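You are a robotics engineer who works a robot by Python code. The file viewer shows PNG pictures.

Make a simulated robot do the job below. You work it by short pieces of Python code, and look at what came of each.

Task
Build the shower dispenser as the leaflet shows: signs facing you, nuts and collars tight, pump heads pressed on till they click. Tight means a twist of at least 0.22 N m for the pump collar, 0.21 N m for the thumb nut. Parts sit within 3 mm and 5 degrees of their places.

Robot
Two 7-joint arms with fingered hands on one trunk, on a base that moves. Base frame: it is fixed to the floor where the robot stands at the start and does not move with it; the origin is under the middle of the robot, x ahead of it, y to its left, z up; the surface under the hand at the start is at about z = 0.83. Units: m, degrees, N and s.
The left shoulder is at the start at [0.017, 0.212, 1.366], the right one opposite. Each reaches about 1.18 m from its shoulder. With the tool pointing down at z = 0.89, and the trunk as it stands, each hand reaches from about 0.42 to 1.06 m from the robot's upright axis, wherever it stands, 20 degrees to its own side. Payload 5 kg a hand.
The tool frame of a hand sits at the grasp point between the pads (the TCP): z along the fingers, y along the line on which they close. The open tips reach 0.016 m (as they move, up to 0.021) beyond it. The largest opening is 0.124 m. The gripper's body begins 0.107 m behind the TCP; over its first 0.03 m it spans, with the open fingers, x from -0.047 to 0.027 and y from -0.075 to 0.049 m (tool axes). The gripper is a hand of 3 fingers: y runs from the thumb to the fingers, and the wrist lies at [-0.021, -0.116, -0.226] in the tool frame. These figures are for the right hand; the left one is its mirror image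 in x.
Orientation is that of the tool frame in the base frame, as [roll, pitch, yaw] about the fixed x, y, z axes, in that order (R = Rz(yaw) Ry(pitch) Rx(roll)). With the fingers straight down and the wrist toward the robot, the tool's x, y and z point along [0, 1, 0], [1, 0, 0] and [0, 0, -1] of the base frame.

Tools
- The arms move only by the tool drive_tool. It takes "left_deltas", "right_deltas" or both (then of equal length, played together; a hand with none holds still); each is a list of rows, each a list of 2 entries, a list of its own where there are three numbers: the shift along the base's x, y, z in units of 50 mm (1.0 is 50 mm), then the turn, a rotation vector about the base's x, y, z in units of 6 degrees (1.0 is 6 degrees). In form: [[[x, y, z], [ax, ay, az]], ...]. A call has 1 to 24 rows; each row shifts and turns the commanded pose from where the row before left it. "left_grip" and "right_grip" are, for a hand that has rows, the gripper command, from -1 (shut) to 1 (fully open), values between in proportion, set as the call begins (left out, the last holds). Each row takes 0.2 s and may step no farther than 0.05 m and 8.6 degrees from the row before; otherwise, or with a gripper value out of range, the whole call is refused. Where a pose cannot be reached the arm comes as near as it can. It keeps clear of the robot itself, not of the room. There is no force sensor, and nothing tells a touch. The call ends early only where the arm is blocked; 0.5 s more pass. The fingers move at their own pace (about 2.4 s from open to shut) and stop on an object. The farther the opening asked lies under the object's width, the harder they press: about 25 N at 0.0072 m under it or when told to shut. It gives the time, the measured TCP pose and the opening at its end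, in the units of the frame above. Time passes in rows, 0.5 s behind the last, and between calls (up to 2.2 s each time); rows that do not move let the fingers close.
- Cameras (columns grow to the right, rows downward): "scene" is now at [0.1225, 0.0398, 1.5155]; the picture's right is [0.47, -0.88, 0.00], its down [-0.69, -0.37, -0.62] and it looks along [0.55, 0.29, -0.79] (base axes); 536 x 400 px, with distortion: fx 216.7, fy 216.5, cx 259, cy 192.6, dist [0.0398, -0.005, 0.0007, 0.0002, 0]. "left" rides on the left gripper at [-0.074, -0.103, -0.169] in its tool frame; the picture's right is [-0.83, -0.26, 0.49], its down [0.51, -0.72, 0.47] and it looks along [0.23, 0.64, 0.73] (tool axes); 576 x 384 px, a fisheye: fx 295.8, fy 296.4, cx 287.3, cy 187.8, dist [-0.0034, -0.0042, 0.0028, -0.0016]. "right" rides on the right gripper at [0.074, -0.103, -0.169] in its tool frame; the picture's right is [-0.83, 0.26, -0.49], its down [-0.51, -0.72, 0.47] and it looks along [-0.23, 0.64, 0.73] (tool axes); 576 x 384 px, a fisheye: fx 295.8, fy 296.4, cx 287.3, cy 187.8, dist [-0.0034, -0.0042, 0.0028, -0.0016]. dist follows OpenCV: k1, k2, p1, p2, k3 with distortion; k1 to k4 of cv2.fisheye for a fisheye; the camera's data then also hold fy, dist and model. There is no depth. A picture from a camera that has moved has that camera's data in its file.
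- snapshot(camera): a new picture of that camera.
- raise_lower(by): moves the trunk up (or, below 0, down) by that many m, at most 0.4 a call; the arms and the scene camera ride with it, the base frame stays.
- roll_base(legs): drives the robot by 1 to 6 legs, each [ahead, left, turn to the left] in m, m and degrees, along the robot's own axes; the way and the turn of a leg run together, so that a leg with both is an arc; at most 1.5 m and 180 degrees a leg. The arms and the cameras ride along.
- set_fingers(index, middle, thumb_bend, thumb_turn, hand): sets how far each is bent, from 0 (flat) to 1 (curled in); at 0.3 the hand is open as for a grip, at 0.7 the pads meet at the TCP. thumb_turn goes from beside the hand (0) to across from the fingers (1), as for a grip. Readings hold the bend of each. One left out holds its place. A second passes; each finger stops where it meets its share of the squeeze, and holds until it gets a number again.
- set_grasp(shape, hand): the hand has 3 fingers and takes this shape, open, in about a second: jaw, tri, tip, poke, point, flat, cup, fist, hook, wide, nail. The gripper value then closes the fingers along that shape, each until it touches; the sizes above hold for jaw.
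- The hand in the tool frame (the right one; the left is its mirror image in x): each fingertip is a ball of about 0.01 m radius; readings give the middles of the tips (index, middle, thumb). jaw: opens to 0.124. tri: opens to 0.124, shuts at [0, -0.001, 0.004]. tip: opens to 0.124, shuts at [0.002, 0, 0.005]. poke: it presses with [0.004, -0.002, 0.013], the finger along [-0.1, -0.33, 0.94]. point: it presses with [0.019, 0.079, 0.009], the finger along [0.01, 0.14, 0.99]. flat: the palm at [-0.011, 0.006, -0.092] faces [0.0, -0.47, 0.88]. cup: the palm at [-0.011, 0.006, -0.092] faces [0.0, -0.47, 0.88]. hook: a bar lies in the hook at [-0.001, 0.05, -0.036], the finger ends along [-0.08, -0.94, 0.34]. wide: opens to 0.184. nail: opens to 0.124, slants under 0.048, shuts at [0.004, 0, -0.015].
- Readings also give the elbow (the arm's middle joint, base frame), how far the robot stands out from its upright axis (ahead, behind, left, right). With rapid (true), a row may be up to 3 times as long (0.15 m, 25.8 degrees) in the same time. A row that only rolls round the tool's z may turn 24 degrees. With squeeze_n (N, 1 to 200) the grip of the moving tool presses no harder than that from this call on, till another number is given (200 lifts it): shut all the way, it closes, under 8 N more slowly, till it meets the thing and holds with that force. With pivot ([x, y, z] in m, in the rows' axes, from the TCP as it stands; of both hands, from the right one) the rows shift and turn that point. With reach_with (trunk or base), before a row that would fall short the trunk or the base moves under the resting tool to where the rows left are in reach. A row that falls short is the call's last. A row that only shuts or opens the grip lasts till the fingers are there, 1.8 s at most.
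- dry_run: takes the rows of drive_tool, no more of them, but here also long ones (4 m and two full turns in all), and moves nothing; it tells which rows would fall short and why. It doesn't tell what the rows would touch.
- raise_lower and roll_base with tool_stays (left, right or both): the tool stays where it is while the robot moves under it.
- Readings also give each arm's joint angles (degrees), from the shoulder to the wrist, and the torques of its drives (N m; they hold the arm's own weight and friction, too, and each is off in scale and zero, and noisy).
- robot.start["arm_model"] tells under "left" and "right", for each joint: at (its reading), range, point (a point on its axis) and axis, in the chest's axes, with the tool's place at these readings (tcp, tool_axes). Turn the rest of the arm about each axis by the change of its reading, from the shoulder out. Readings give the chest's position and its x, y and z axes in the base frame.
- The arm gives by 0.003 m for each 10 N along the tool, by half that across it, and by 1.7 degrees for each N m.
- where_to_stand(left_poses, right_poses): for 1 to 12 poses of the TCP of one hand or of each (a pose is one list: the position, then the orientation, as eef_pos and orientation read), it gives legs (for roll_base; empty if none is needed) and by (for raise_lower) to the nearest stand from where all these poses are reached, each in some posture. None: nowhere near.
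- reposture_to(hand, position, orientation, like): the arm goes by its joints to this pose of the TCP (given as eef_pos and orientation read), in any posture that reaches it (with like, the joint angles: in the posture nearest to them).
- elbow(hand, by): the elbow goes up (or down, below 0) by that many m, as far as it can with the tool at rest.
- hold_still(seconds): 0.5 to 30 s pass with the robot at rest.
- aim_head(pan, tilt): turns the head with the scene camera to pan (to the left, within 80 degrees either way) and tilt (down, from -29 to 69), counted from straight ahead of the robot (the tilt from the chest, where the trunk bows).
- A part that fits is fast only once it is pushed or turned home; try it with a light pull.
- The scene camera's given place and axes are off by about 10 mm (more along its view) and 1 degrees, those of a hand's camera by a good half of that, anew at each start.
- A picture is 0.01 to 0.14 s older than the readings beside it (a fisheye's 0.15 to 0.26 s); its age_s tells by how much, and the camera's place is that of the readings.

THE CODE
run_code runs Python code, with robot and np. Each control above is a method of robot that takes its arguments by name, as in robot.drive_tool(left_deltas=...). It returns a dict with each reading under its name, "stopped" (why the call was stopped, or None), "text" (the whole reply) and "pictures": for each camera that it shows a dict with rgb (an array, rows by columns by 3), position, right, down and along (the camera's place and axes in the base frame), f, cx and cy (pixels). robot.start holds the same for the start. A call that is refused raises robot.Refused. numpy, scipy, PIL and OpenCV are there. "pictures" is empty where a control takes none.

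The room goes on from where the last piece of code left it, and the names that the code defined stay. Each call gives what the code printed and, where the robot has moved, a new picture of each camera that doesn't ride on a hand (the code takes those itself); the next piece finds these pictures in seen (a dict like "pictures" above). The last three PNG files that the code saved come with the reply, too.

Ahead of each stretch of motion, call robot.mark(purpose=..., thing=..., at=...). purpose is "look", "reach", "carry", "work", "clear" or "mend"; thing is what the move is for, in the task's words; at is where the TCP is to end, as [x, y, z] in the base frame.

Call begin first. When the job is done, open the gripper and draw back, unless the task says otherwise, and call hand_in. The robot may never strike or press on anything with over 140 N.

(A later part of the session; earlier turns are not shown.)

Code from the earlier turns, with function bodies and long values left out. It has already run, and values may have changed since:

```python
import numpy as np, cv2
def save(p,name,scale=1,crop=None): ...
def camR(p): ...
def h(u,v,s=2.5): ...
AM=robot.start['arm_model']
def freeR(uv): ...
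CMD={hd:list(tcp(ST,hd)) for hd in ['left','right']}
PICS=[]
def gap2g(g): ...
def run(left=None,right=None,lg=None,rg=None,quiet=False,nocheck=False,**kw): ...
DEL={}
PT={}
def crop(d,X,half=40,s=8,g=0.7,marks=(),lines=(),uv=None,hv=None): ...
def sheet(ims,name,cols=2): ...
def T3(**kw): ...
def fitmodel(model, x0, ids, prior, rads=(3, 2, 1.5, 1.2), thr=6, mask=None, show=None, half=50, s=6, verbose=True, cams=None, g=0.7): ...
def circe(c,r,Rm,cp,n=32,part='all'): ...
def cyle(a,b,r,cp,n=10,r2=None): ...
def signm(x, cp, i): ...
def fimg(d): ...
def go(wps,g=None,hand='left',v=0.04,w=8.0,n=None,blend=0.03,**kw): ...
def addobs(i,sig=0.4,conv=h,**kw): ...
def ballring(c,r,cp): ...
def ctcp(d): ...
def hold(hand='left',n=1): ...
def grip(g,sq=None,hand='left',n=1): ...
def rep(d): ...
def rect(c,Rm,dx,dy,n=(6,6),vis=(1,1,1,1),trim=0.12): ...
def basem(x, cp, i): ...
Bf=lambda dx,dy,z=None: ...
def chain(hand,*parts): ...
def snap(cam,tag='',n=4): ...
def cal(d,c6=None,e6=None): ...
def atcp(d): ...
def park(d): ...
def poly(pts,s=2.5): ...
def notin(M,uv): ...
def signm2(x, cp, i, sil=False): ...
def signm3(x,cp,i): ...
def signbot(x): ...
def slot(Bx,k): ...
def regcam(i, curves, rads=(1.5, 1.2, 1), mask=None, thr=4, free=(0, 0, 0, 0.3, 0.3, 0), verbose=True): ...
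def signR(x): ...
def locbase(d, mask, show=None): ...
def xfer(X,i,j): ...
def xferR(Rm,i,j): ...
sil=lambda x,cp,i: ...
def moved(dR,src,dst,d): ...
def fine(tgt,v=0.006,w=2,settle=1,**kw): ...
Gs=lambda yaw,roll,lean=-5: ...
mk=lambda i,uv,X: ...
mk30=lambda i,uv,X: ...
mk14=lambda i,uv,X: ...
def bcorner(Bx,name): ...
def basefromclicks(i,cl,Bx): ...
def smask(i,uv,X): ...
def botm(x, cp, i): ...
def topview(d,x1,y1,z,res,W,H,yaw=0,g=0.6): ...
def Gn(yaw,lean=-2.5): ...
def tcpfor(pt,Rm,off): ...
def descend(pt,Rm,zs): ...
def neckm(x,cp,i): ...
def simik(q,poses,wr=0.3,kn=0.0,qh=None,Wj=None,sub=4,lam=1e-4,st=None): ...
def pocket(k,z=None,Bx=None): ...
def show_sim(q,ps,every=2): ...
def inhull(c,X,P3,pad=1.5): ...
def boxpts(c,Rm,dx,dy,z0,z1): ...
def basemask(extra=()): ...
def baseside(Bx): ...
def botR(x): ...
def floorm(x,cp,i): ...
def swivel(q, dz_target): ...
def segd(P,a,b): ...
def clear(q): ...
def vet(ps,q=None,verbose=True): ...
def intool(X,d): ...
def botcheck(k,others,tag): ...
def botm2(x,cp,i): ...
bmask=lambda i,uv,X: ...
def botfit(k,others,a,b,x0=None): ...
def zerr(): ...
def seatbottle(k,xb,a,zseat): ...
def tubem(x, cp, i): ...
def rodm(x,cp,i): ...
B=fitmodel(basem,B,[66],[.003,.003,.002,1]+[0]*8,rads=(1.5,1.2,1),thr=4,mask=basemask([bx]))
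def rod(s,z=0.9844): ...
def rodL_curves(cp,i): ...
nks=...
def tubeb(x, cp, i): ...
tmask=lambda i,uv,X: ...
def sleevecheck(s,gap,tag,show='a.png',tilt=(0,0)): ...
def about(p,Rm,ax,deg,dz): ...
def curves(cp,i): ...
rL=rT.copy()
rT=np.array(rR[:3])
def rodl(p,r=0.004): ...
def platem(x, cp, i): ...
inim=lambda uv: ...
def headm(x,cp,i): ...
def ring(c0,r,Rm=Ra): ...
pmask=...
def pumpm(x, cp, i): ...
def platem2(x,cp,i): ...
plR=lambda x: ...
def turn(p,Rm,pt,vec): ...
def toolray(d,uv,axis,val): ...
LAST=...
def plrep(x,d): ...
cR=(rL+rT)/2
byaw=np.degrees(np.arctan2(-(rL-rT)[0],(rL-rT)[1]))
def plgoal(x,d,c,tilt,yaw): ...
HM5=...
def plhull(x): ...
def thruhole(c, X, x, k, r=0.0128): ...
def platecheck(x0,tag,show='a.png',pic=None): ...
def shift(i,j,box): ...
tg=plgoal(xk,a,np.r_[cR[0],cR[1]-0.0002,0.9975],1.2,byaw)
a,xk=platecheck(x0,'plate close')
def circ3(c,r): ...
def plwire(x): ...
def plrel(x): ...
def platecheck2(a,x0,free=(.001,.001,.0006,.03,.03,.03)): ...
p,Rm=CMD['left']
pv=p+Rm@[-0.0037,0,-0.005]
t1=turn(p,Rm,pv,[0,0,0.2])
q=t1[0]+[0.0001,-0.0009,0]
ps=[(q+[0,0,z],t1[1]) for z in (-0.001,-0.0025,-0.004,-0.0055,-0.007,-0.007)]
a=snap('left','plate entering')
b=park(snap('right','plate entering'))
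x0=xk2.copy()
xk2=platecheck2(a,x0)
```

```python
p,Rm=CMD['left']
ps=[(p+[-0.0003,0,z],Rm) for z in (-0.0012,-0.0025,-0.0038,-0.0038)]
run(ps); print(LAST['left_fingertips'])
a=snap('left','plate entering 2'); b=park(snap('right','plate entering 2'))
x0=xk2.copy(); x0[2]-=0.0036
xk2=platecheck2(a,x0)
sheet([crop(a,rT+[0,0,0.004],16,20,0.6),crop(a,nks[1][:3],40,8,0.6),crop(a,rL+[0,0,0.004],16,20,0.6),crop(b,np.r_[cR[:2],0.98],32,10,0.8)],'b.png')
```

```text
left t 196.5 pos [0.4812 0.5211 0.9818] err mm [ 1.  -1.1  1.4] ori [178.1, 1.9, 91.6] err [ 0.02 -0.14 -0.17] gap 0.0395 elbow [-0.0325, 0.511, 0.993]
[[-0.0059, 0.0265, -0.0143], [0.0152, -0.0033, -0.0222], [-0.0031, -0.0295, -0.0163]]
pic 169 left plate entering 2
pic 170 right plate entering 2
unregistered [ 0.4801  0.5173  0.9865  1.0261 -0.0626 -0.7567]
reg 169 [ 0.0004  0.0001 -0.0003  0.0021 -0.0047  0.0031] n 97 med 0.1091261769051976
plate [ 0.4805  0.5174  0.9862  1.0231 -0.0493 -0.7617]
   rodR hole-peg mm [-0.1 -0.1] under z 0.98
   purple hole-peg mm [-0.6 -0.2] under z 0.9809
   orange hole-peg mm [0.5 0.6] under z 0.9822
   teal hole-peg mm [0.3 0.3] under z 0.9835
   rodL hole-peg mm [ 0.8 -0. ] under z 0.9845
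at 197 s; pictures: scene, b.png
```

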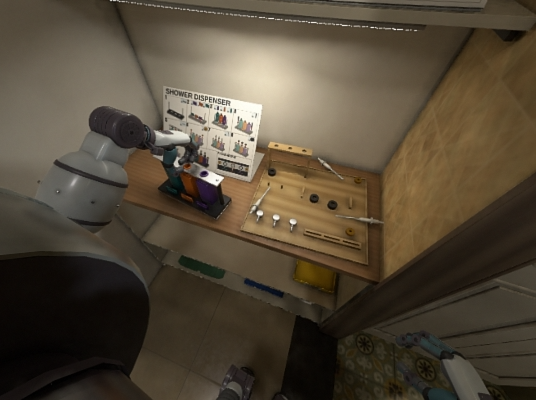

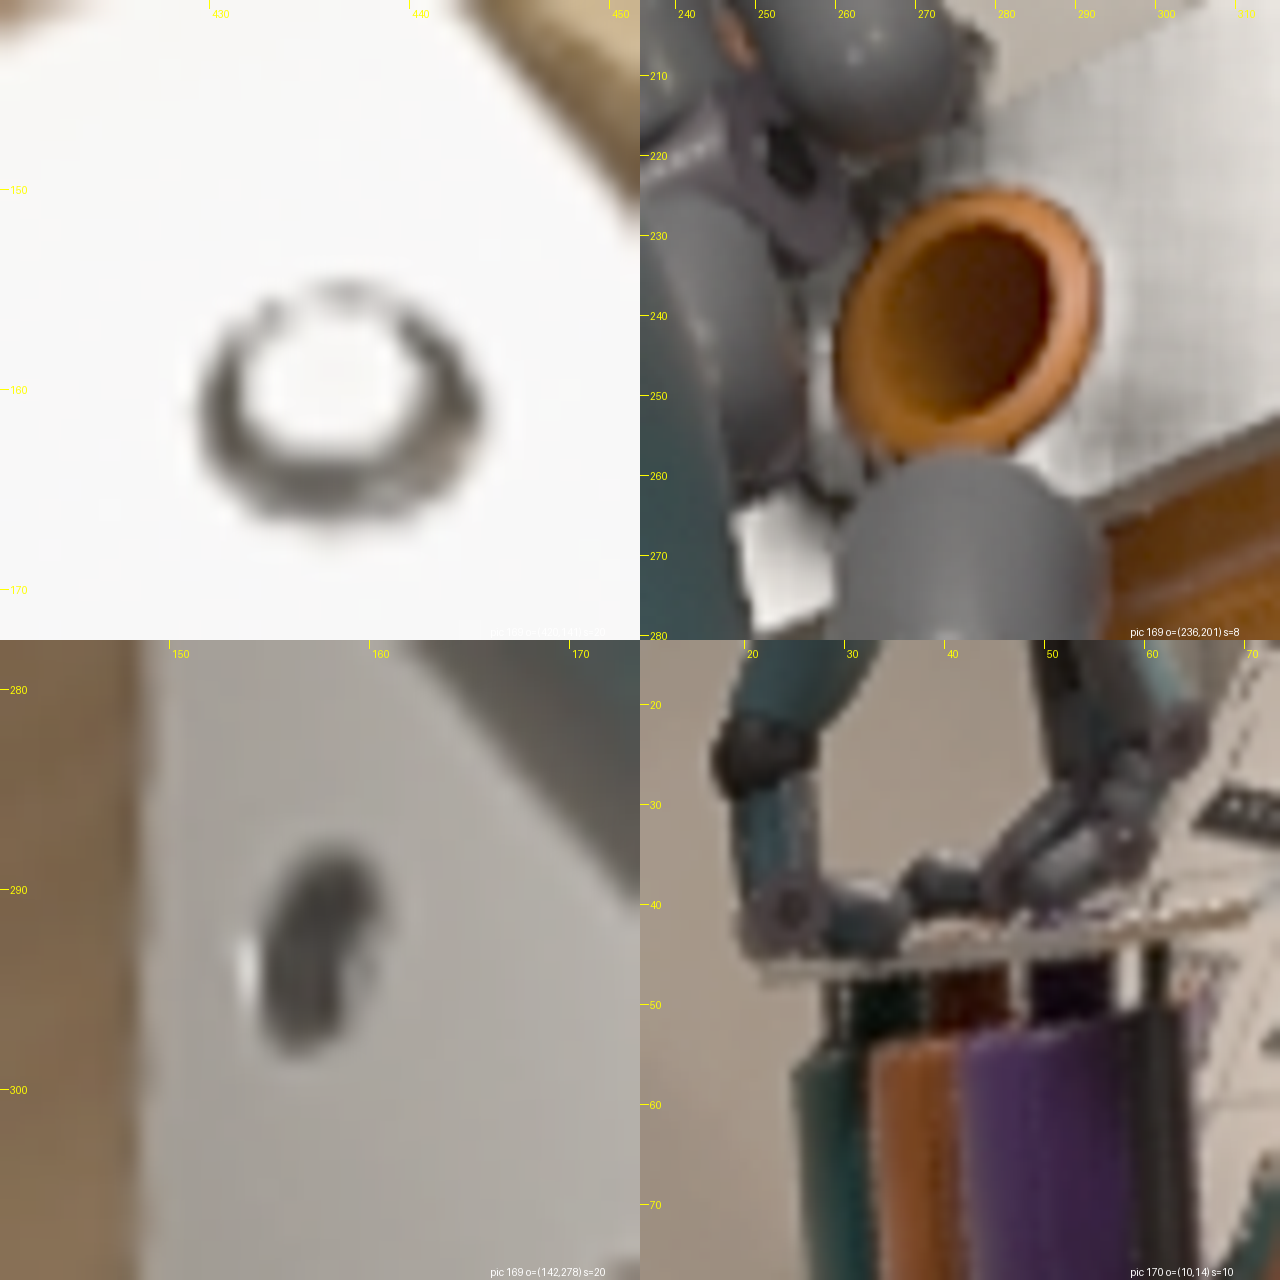

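```python
for k in range(7):
    r=robot.set_fingers(middle=1.0,hand='left'); LAST=r
    print(r['clock'],r['left_fingertips'],r['left_bend'],r['left_finger_gap'],r['stopped'])
    if r['left_bend'][1]>=0.9: break
a=snap('left','middle up'); b=park(snap('right','middle up'))
sheet([crop(a,nks[1][:3],170,4,0.7,hv=110),crop(b,np.r_[cR[:2],0.98],36,12,0.8,hv=26)],'b.png',cols=1)
```

```text
197.8 [[-0.0044, 0.0211, -0.0157], [0.0144, -0.0113, -0.0326], [-0.0024, -0.025, -0.0176]] [0.72, 0.84, 0.5, 1.0] 0.0312 None
199.1 [[-0.0054, 0.019, -0.0158], [0.0139, -0.0198, -0.0495], [-0.0028, -0.0242, -0.0189]] [0.73, 0.92, 0.5, 1.0] 0.0294 None
pic 171 left middle up
pic 172 right middle up
at 199 s; pictures: scene, b.png
```

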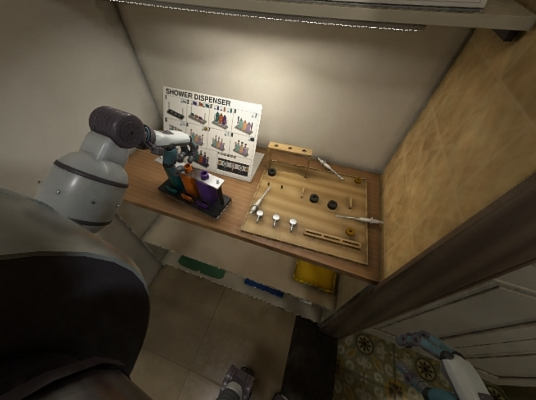

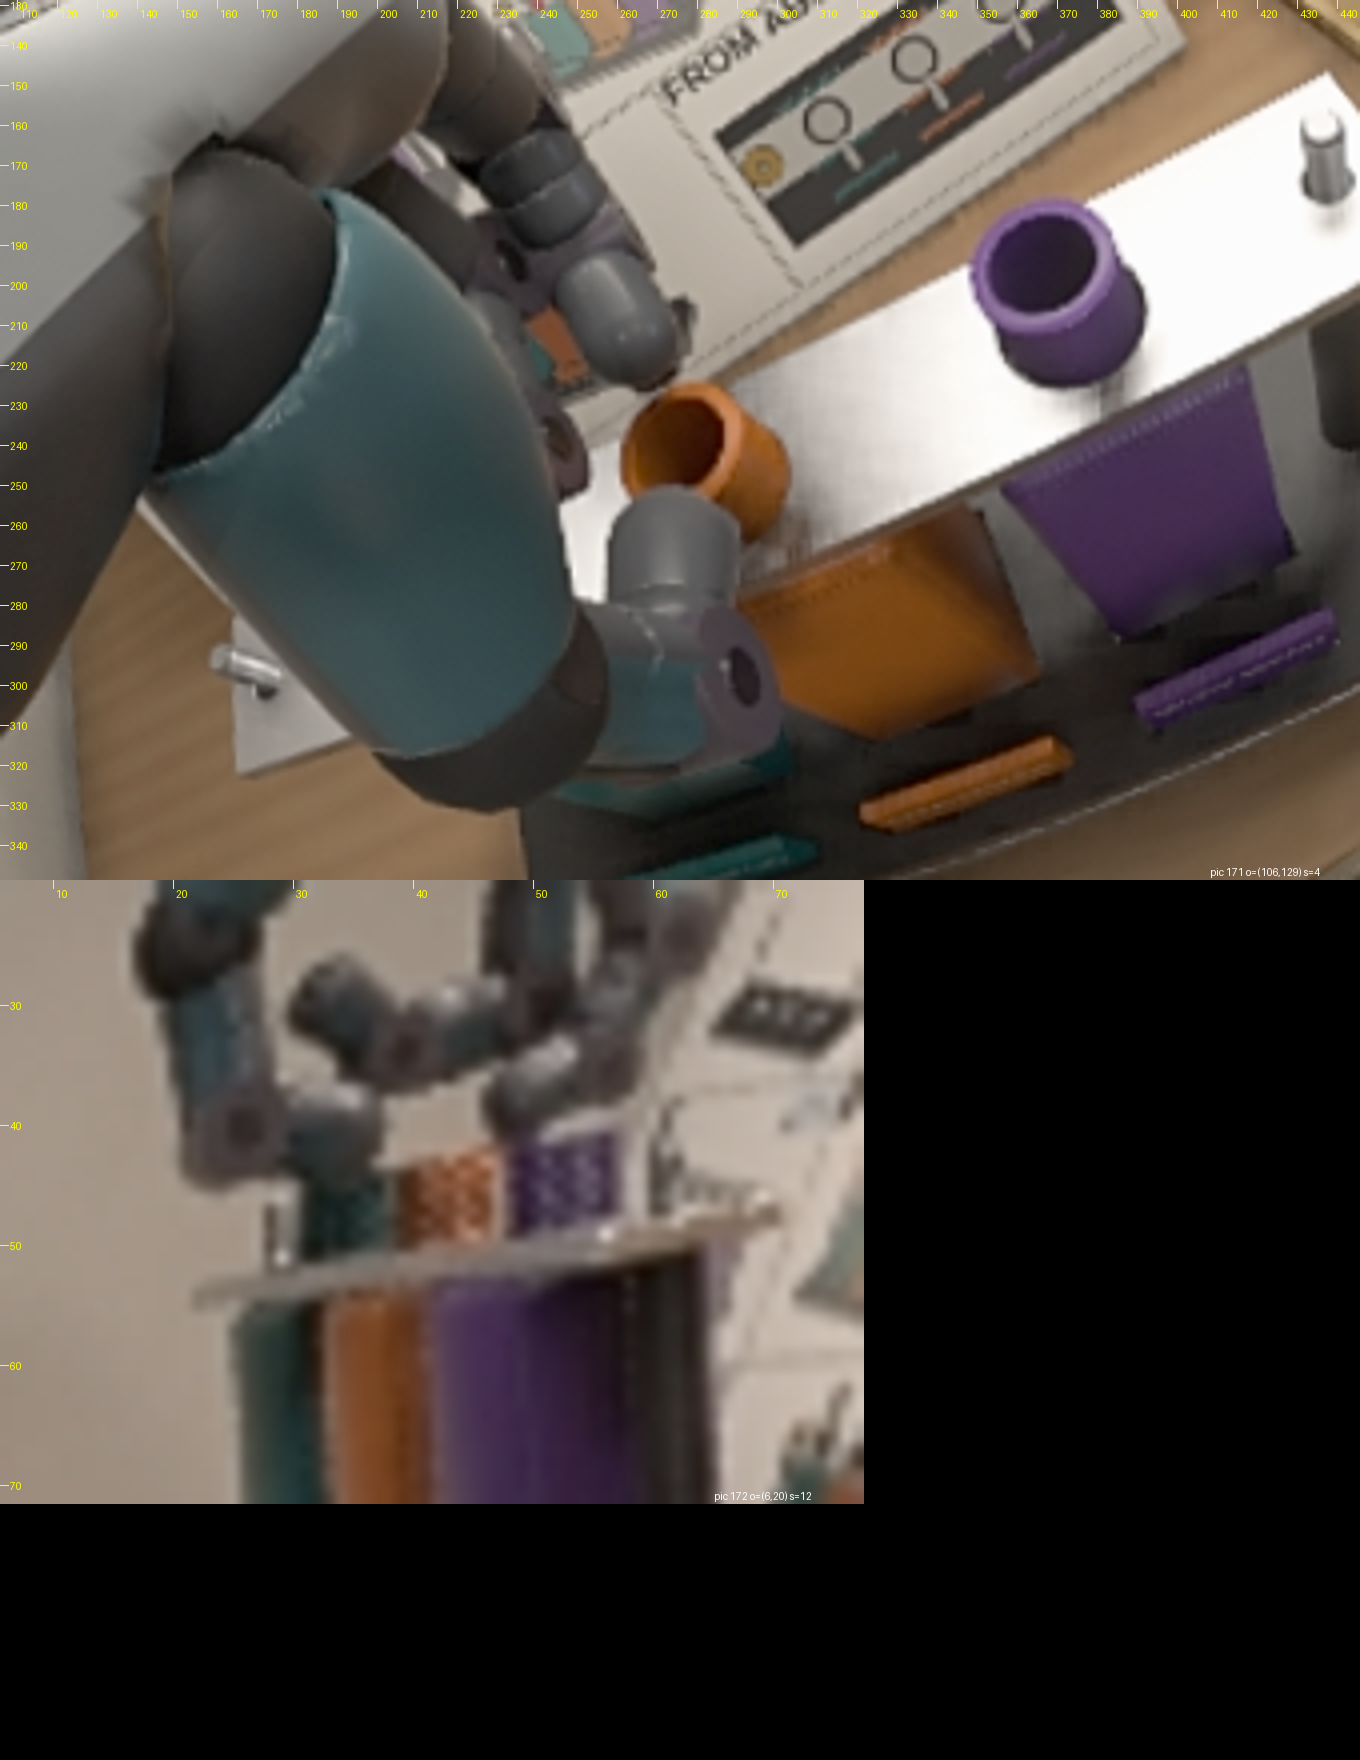

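```python
def puckm(x,cp,i):
    # top x,y,z, r, h, rhole
    top=np.array(x[:3]); bot=top-[0,0,x[4]]
    return [circe(top,x[3],np.eye(3),cp,36,'far'),circe(bot,x[3],np.eye(3),cp,36,'near'),circe(top,x[5],np.eye(3),cp,14)]+cyle(bot,top,x[3],cp,4)
def nutfit(c,ids,r=0.013,hh=0.015,rh=0.004,show='a.png',pr=(.002,.002,.002,.001,.002,.001)):
    return fitmodel(puckm,np.r_[c,r,hh,rh],ids,pr,rads=(3,2,1.5,1),thr=3,mask=lambda i,uv,X:inim(uv),show=show,half=28,s=9)
n1=nutfit(PT['nut'],[129,131,133,143,132,109])
n2=nutfit(PT['nut2'],[103,131,133,143,109],show='b.png',r=n1[3],hh=n1[4],rh=n1[5],pr=(.004,.004,.002,0,0,0))
```

```text
fit [ 0.5902 -0.0512  0.8522  0.0134  0.0109  0.0041] 
 sd [0.0001 0.0002 0.0003 0.0001 0.0004 0.0001] n [45, 53, 54, 27, 39, 53] med px 0.36
fit [ 0.8432 -0.0217  0.8529  0.0134  0.0109  0.0041] 
 sd [0.0005 0.0002 0.0003 0.     0.     0.    ] n [55, 53, 55, 49, 48] med px 0.27
at 199 s; pictures: a.png, b.png
```

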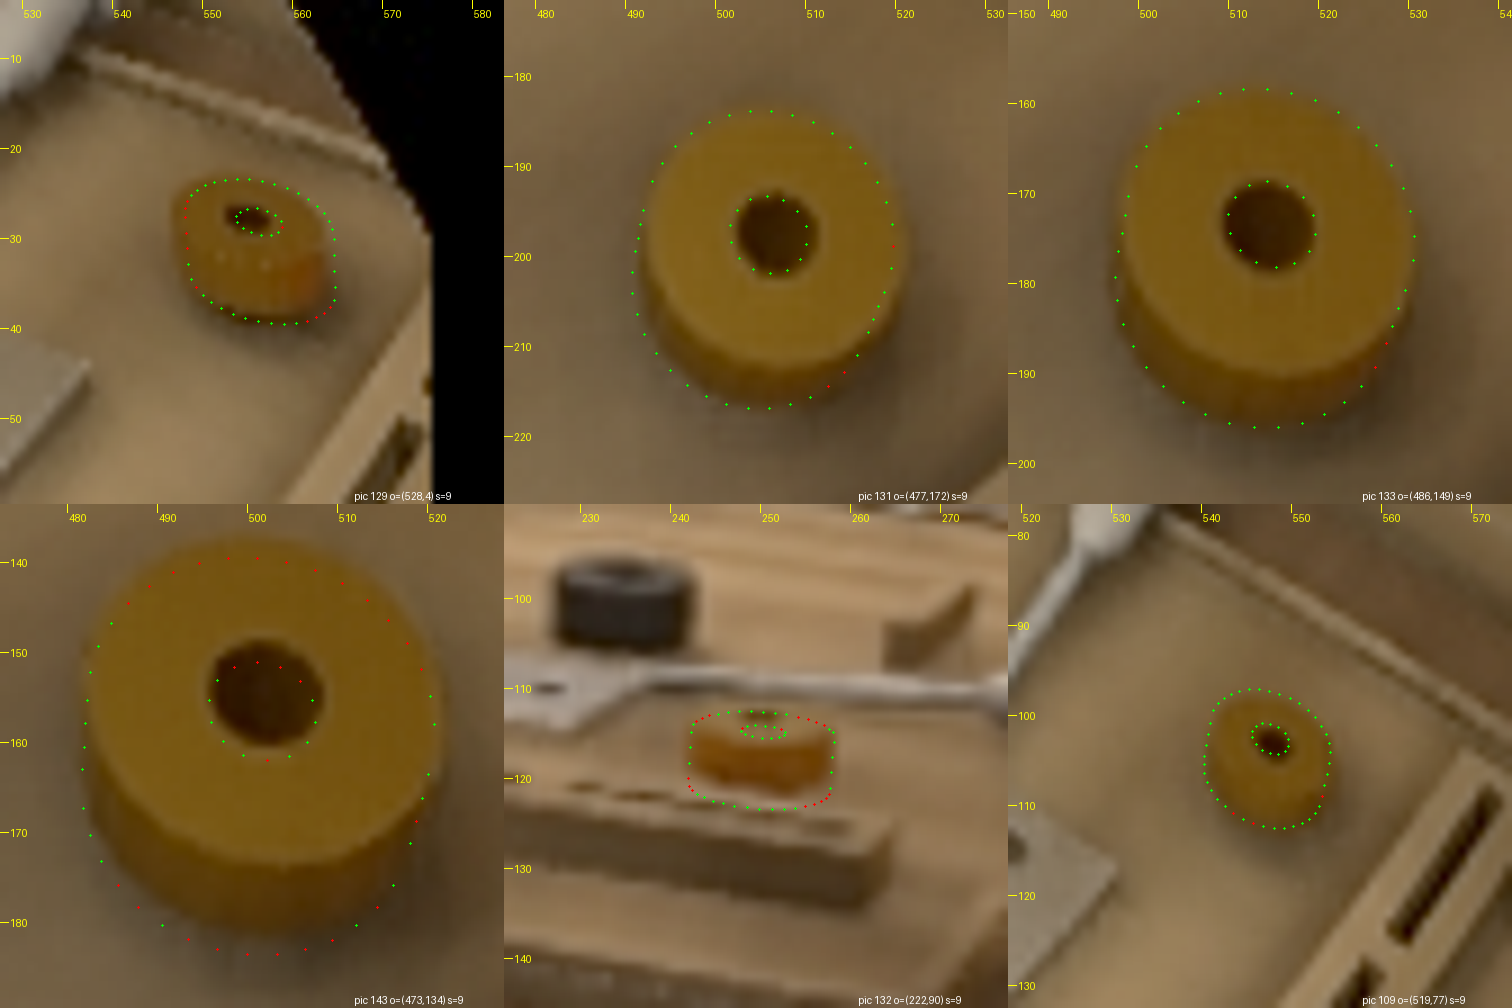

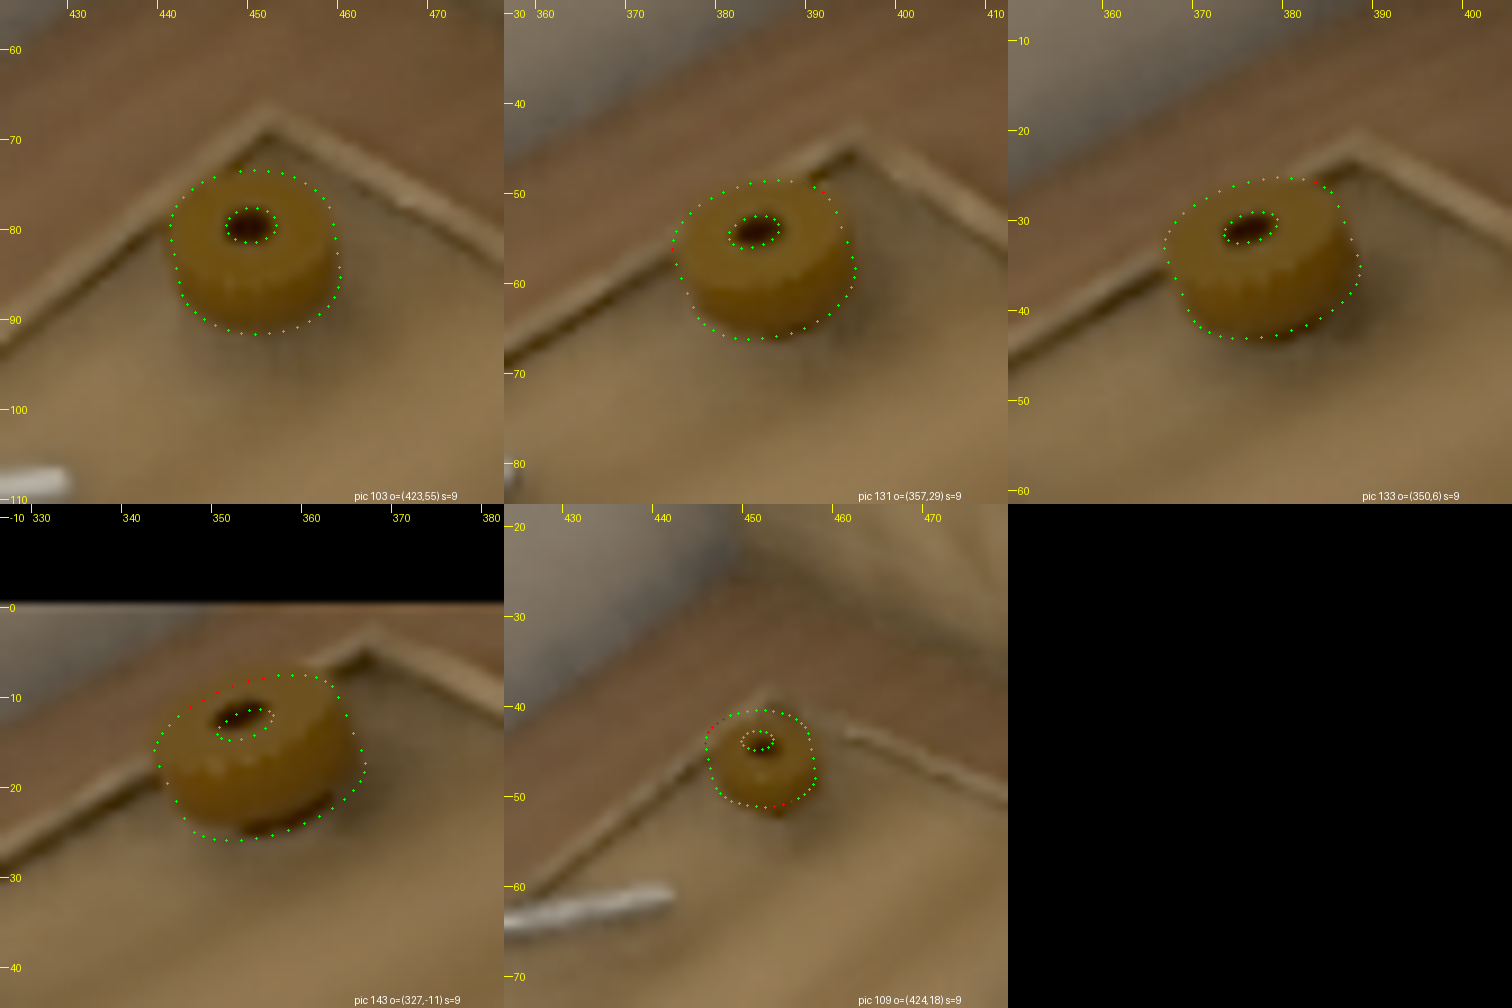

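```python
p,Rm=CMD['left']
robot.mark(purpose='clear',thing='plate',at=list(p+[0,0,0.06]))
go([(p+[0,0,0.008],Rm)],v=0.004,blend=0.001,quiet=True) if False else None
ps=chain('left',([(p+[0,0,0.065],Rm)],dict(v=0.014,blend=0.012)))
run(ps)
a=snap('left','plate seated'); b=park(snap('right','plate seated'))
r=robot.set_grasp(shape='jaw',hand='left'); LAST=r; print(r['left_fingertips'],r['left_shape'])
save(a,'a.png',2.5)
n1[2]=0.8535
Rn=Gn(36,-1)
hov=tcpfor(n1[:3],Rn,[0.004,-0.001,0])+[0,0,0.035]
p,Rm=CMD['left']
ps=chain('left',([(np.array([0.53,0.30,1.05]),Gn(80)),(np.array([0.575,0.03,0.96]),Gn(42)),(hov+[0,0.005,0.025],Rn),(hov,Rn)],dict(v=0.04,w=7,blend=0.03)))
print(vet(ps)); print(np.array([q[0] for q in ps]))
```

```text
left t 200.9 pos [0.4802 0.52   1.0465] err mm [ 0.  -2.2  1.1] ori [178.1, 1.9, 91.9] err [ 0.02 -0.14  0.13] gap 0.0294 elbow [-0.0051, 0.5357, 1.0127]
pic 173 left plate seated
pic 174 right plate seated
[[-0.0086, 0.0684, 0.0048], [0.0163, 0.0607, 0.0064], [-0.0006, -0.0683, 0.0033]] jaw
rows 18 clear asm/shelf/wall/table [0.115 0.181 0.212 0.075] err 0.0 margin [ 68.  39. 111.  10. 114.  22. 157.] end [ 33.  16. -36. 108.  36. -78. -10.] [0.22 0.33 0.95]
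True
[[ 0.4828  0.5106  1.0456]
 [ 0.4904  0.4766  1.0463]
 [ 0.4989  0.4387  1.0471]
 [ 0.5074  0.4008  1.0479]
 [ 0.5159  0.3629  1.0487]
 [ 0.5244  0.325   1.0494]
 [ 0.5319  0.2878  1.0451]
 [ 0.5381  0.2515  1.0338]
 [ 0.5441  0.2153  1.0218]
 [ 0.5502  0.1791  1.0097]
 [ 0.5562  0.1429  0.9976]
 [ 0.5622  0.1067  0.9856]
 [ 0.5683  0.0704  0.9735]
 [ 0.5742  0.0347  0.9604]
 [ 0.5796  0.001   0.943 ]
 [ 0.5847 -0.0313  0.9235]
 [ 0.5874 -0.0513  0.8995]
 [ 0.5875 -0.0543  0.8885]]
at 202 s; pictures: scene, a.png
```

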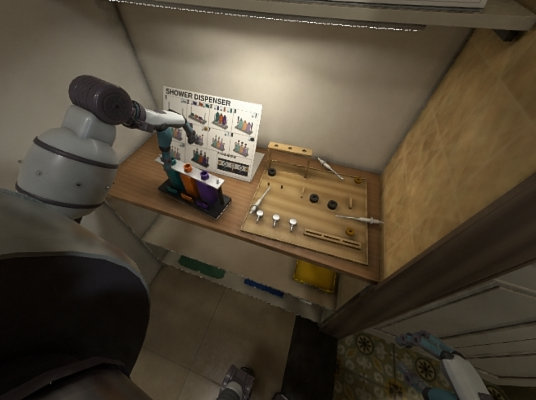

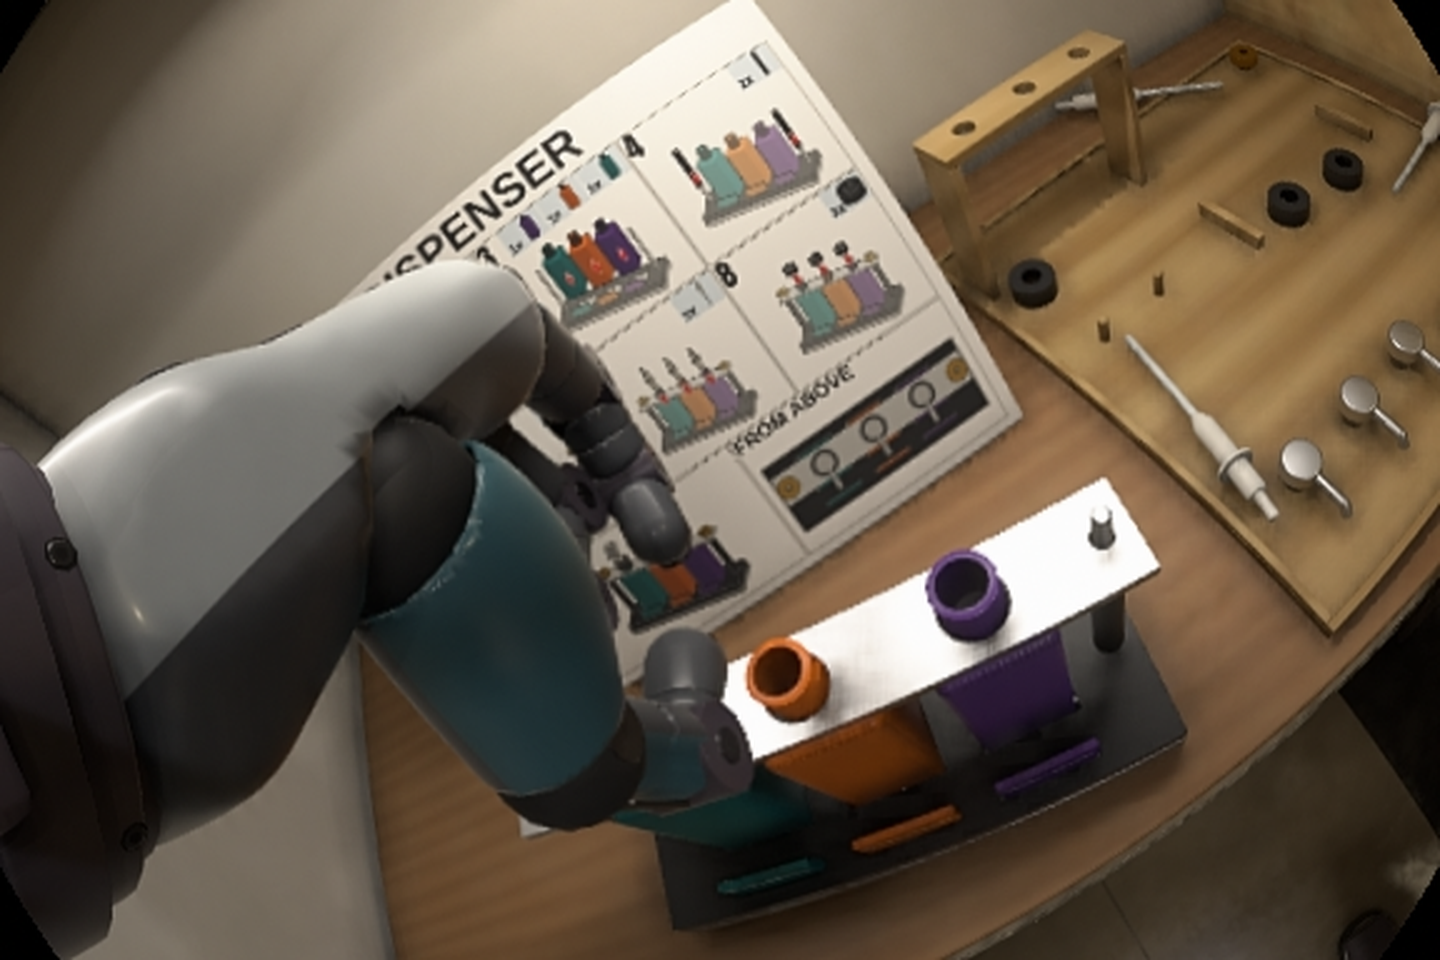

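```python
robot.mark(purpose='reach',thing='thumb nut 1',at=list(hov-[0,0,0.034]))
run(ps+[ps[-1]],lg=gap2g(0.036))
print(LAST['left_fingertips'])
a=snap('left','over nut 1'); b=park(snap('right','over nut 1'))
save(a,'a.png',2.5); sheet([crop(b,n1[:3]+[0,0,0.02],50,10,0.6)],'b.png')
```

```text
left t 206.1 pos [ 0.5895 -0.0563  0.8904] err mm [ 2.  -2.   1.9] ori [179.0, -0.1, 36.0] err [ 0.06 -0.08  0.  ] gap 0.0351 elbow [0.2263, 0.3265, 0.9483]
[[-0.0084, 0.0275, 0.0051], [0.0152, 0.0269, 0.0046], [0.0, -0.0278, 0.004]]
pic 175 left over nut 1
pic 176 right over nut 1
at 206 s; pictures: scene, a.png, b.png
```

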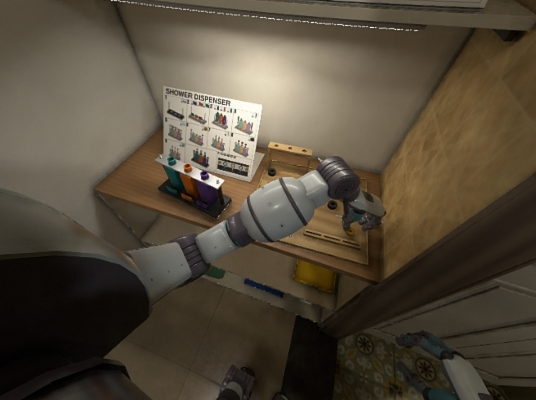

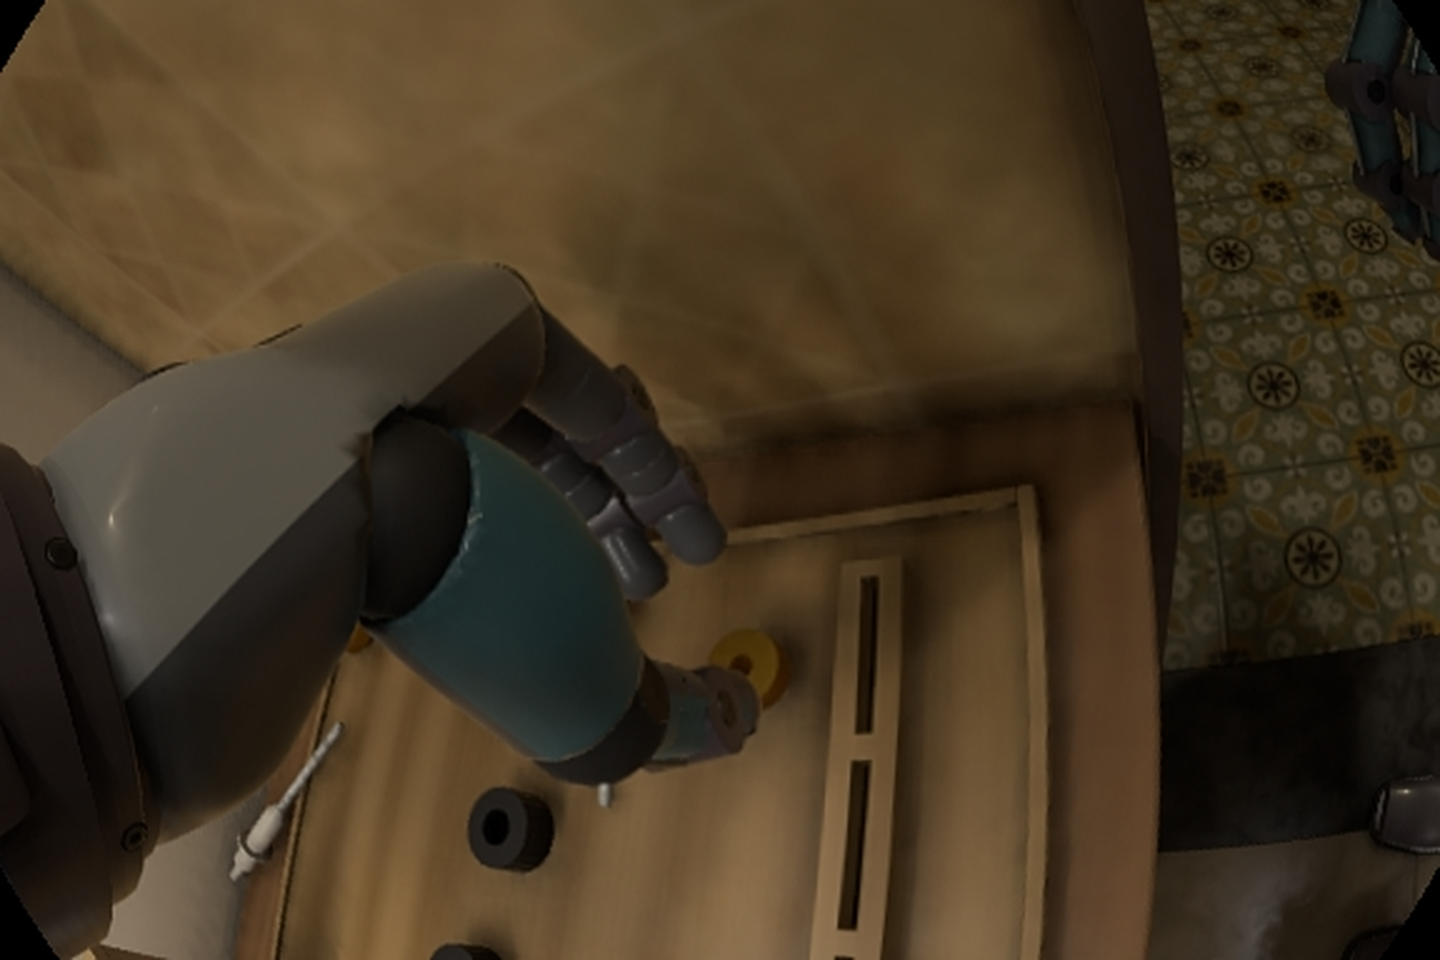

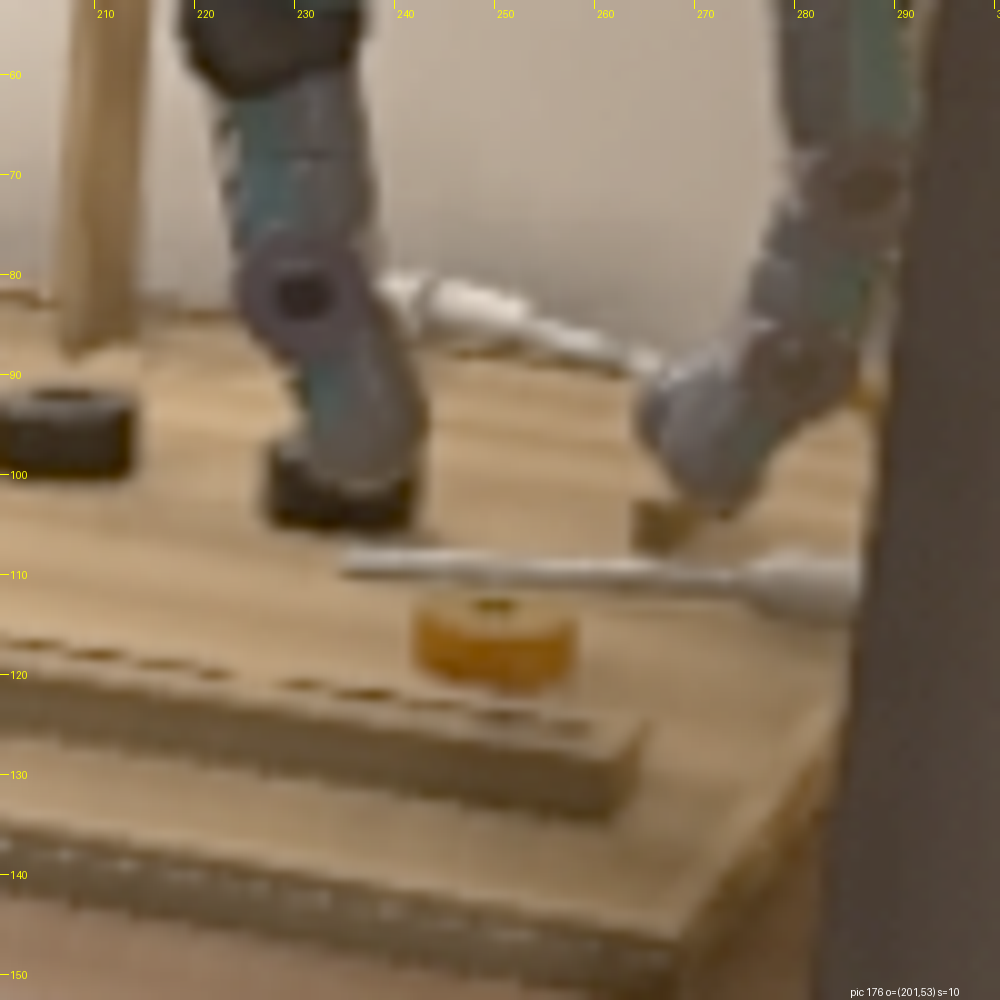

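```python
X=T3(p175=h(742,664),p176=(250.0,113.0),p133=(514.5,173.4),p131=(506.6,197.5),p143=(501.6,154.5))
def nuttop(x,cp,i):
    top=np.array(x[:3]); return [circe(top,x[3],np.eye(3),cp,40),circe(top,x[5],np.eye(3),cp,16)]
print(intool(X,a))
HMj=poly([(0,0),(560,230),(735,520),(720,565),(665,600),(640,655),(740,665),(762,700),(755,750),(600,790),(350,660),(300,760),(0,960)])
x=fitmodel(nuttop,np.r_[X,0.0134,0.01,0.0041],[175],[.002,.002,.0005,0,0,0],rads=(2,1.2),thr=3,mask=lambda i,uv,X:notin(HMj,uv),show='a.png',half=30,s=14)
print(intool(x[:3],a)); n1[:3]=x[:3]
```

```text
[ 0.589  -0.0506  0.8553] [[-1.4, 0.9], [-0.1, 0.2], [1.1, -0.6], [-0.1, -0.1], [0.7, 1.0]]
[ 0.0033 -0.0054  0.0343]
fit [ 0.5883 -0.0506  0.8553  0.0134  0.01    0.0041] 
 sd [0.0003 0.0002 0.0005 0.     0.     0.    ] n [34] med px 0.09
[ 0.0027 -0.0059  0.0342]
at 206 s; pictures: a.png
```

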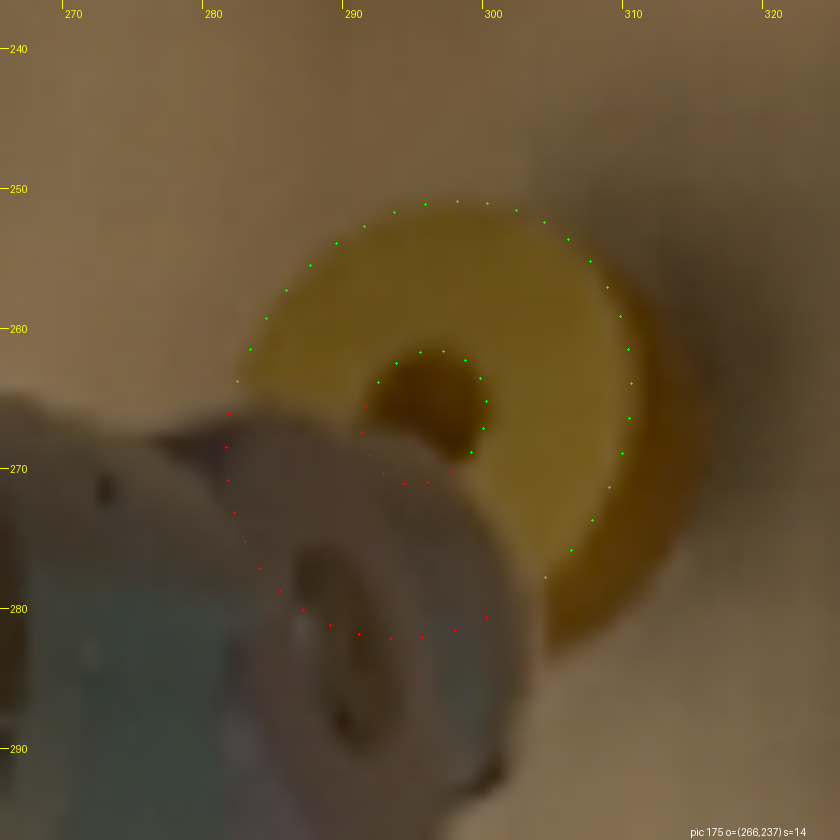

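```python
p,Rm=CMD['left']; e=intool(n1[:3],a)
tg=p+Rm@(e-np.array([0.0035,-0.0003,-0.0002]))
go([(np.r_[tg[:2],tg[2]+0.02],Rm),(tg,Rm)],v=0.012,blend=0.003)
r=grip(0,sq=20,n=2)
a=snap('left','nut 1 gripped'); b=park(snap('right','nut 1 gripped'))
sheet([crop(a,n1[:3],50,7,0.5),crop(b,n1[:3],35,10,0.6)],'b.png')
```

```text
left t 207.2 pos [ 0.5846 -0.0519  0.856 ] err mm [ 0.6 -1.1  2. ] ori [178.9, 0.1, 36.1] err [-0.14  0.02  0.1 ] gap 0.0351 elbow [0.2116, 0.3331, 0.9438]
left t 208.7 pos [ 0.5846 -0.052   0.8556] err mm [ 0.6 -1.2  1.6] ori [178.9, 0.0, 36.1] err [-0.08 -0.06  0.1 ] gap 0.0181 elbow [0.2095, 0.335, 0.9433]
tips [[-0.0081, 0.0145, 0.0043], [0.0154, 0.0188, 0.0056], [-0.0021, -0.0191, 0.0029]] bend [0.68, 0.64, 0.64, 1.0]
pic 177 left nut 1 gripped
pic 178 right nut 1 gripped
at 209 s; pictures: scene, b.png
```

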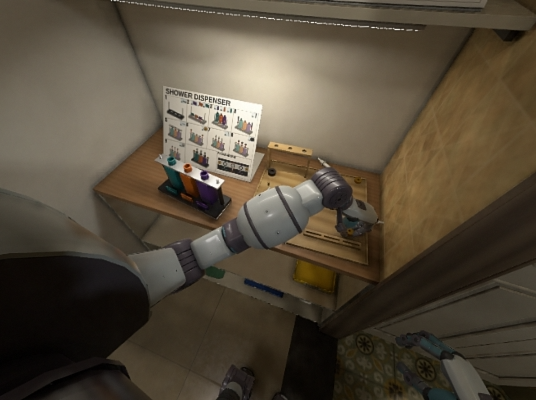

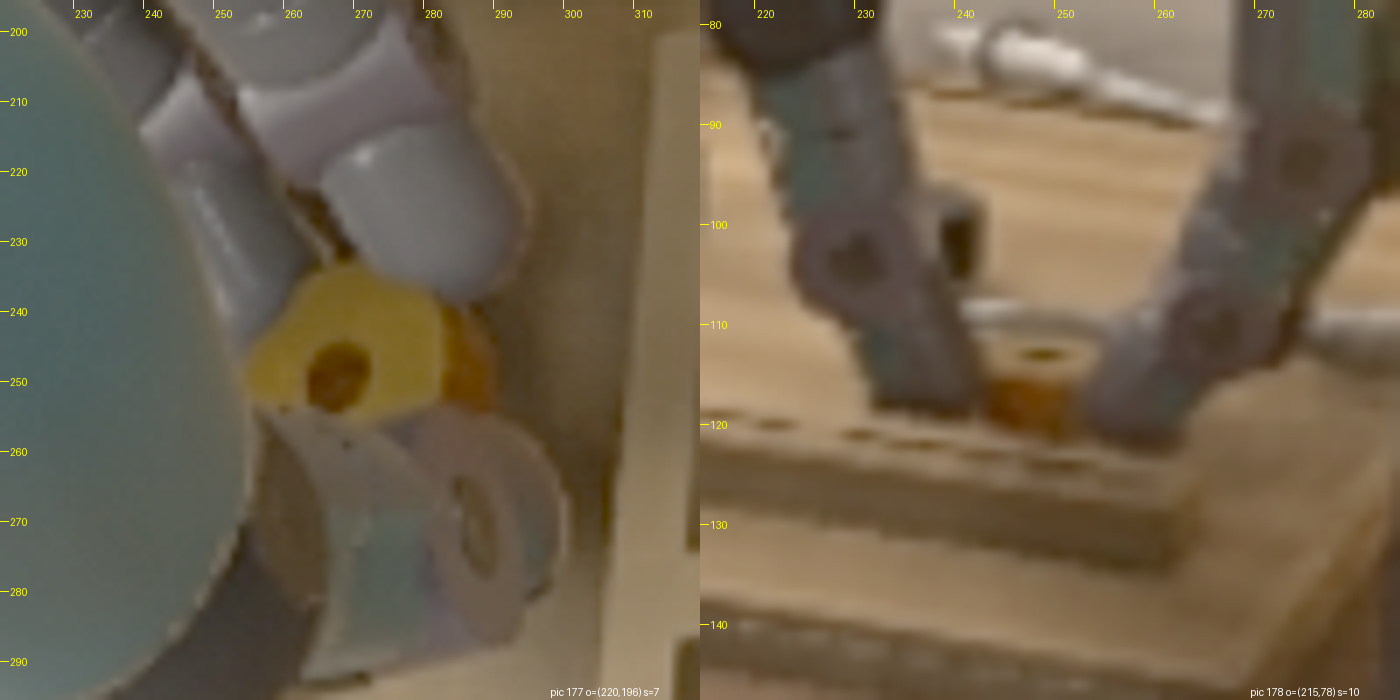

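```python
p,Rm=CMD['left']; Rn=Rm.copy()
off=np.array([0.0035,-0.0003,-0.0002])
def nutpose(c,yaw,off=off,lean=-1): 
    Rm=Gn(yaw,lean); return (tcpfor(c,Rm,off),Rm)
for nm,r_ in (('right',rT),('left',rL)):
    c=np.r_[r_[:2],1.0]
    ps0=chain('left',([(p+[0,0,0.05],Rm),nutpose(np.array([0.55,0.15,1.05]),70),nutpose(c+[0,0,0.05],110),nutpose(c,110)],dict(v=0.04,w=7,blend=0.03)))
    q=simik(LAST['left_joint angles'],ps0)[-1][0]
    for ys in (np.arange(110,200,10),np.arange(110,-70,-10)):
        o=simik(q,[nutpose(c,y) for y in ys]); lo,hi=np.array(AM['left']['range']).T
        for y,a_ in zip(ys,o):
            if y%20==10: print(nm,y,a_[0].round(),'elb',a_[1].round(2),'err',round(a_[2],4),'marg',np.minimum(a_[0]-lo,hi-a_[0]).min().round(),clear(a_[0]).round(2))
```

```text
right 110 [  5.  33.  11. 137.  20. -98.  31.] elb [0.02 0.48 0.97] err 0.0 marg 7.0 [0.18 0.25 0.27 0.22]
right 130 [  10.   29.    6.  137.    5. -109.   45.] elb [0.05 0.44 0.95] err 0.0 marg 6.0 [0.17 0.24 0.31 0.2 ]
right 150 [  16.    8.    9.  135.  -24. -114.   36.] elb [0.1  0.28 0.9 ] err 0.0 marg 1.0 [0.16 0.22 0.48 0.16]
right 170 [  22.   -4.   12.  130.  -46. -115.   38.] elb [0.15 0.19 0.91] err 0.0 marg 0.0 [0.15 0.19 0.57 0.14]
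right 190 [  27.  -12.   16.  125.  -63. -115.   46.] elb [0.19 0.12 0.93] err 0.0 marg 0.0 [0.16 0.16 0.58 0.12]
right 110 [  5.  33.  11. 137.  20. -98.  31.] elb [0.02 0.48 0.97] err 0.0 marg 7.0 [0.18 0.25 0.27 0.22]
right 90 [  2.  37.  16. 135.  37. -88.  16.] elb [-0.01  0.51  0.99] err 0.0 marg 9.0 [0.18 0.24 0.24 0.23]
right 70 [  0.  42.  18. 130.  54. -82.  -2.] elb [-0.01  0.54  1.02] err 0.0 marg 14.0 [0.18 0.22 0.2  0.24]
right 50 [  2.  47.  17. 125.  69. -81. -22.] elb [0.   0.57 1.04] err 0.0 marg 19.0 [0.17 0.2  0.18 0.23]
right 30 [  6.  50.  13. 119.  82. -85. -40.] elb [0.03 0.58 1.07] err 0.0 marg 25.0 [0.15 0.16 0.17 0.23]
right 10 [ 13.  53.   7. 113.  91. -92. -58.] elb [0.06 0.59 1.08] err 0.0 marg 23.0 [0.14 0.13 0.16 0.22]
right -10 [  21.   54.   -1.  108.   96. -102.  -73.] elb [0.1  0.6  1.09] err 0.0 marg 13.0 [0.13 0.1  0.17 0.21]
right -30 [  28.   53.   -9.  104.   98. -112.  -87.] elb [0.14 0.59 1.1 ] err 0.0 marg 3.0 [0.12 0.09 0.18 0.2 ]
right -50 [  39.   58.  -26.  103.  102. -115. -103.] elb [0.17 0.61 1.15] err 0.0 marg 0.0 [0.13 0.08 0.17 0.23]
left 110 [  2.  38.  36. 115.  38. -86.   8.] elb [-0.01  0.52  1.  ] err 0.0 marg 29.0 [0.18 0.21 0.22 0.23]
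left 130 [  5.  35.  32. 118.  22. -92.  25.] elb [0.01 0.5  0.99] err 0.0 marg 23.0 [0.17 0.2  0.24 0.21]
left 150 [  10.   33.   28.  118.    8. -101.   41.] elb [0.04 0.49 0.98] err 0.0 marg 14.0 [0.15 0.18 0.27 0.19]
left 170 [  15.   31.   23.  116.   -5. -111.   53.] elb [0.08 0.47 0.97] err 0.0 marg 4.0 [0.13 0.15 0.29 0.17]
left 190 [  28.   16.   29.  111.  -34. -114.   49.] elb [0.18 0.36 0.94] err 0.0 marg 1.0 [0.09 0.12 0.33 0.11]
left 110 [  2.  38.  36. 115.  38. -86.   8.] elb [-0.01  0.52  1.  ] err 0.0 marg 29.0 [0.18 0.21 0.22 0.23]
left 90 [ -0.  42.  38. 110.  54. -83. -11.] elb [-0.02  0.55  1.02] err 0.0 marg 32.0 [0.18 0.2  0.18 0.23]
left 70 [  1.  46.  37. 104.  69. -84. -31.] elb [-0.01  0.57  1.05] err 0.0 marg 31.0 [0.18 0.19 0.14 0.23]
left 50 [  3.  50.  33.  97.  80. -90. -50.] elb [0.01 0.59 1.07] err 0.0 marg 25.0 [0.18 0.16 0.11 0.23]
left 30 [  8.  54.  27.  90.  89. -97. -68.] elb [0.04 0.61 1.1 ] err 0.0 marg 18.0 [0.17 0.13 0.09 0.23]
left 10 [  15.   58.   18.   84.   93. -106.  -84.] elb [0.07 0.62 1.12] err 0.0 marg 9.0 [0.17 0.1  0.09 0.23]
left -10 [  23.   60.    7.   79.   94. -115. -101.] elb [0.1  0.63 1.14] err 0.0 marg 0.0 [0.16 0.08 0.11 0.23]
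left -30 [  33.   68.  -15.   76.  101. -115. -118.] elb [0.12 0.65 1.21] err 0.0 marg 0.0 [0.16 0.07 0.12 0.27]
left -50 [  52.   73.  -44.   77.  103. -115. -136.] elb [0.15 0.66 1.26] err 0.0 marg 0.0 [0.16 0.07 0.11 0.29]
at 209 s; pictures: none, as the robot has not moved
```

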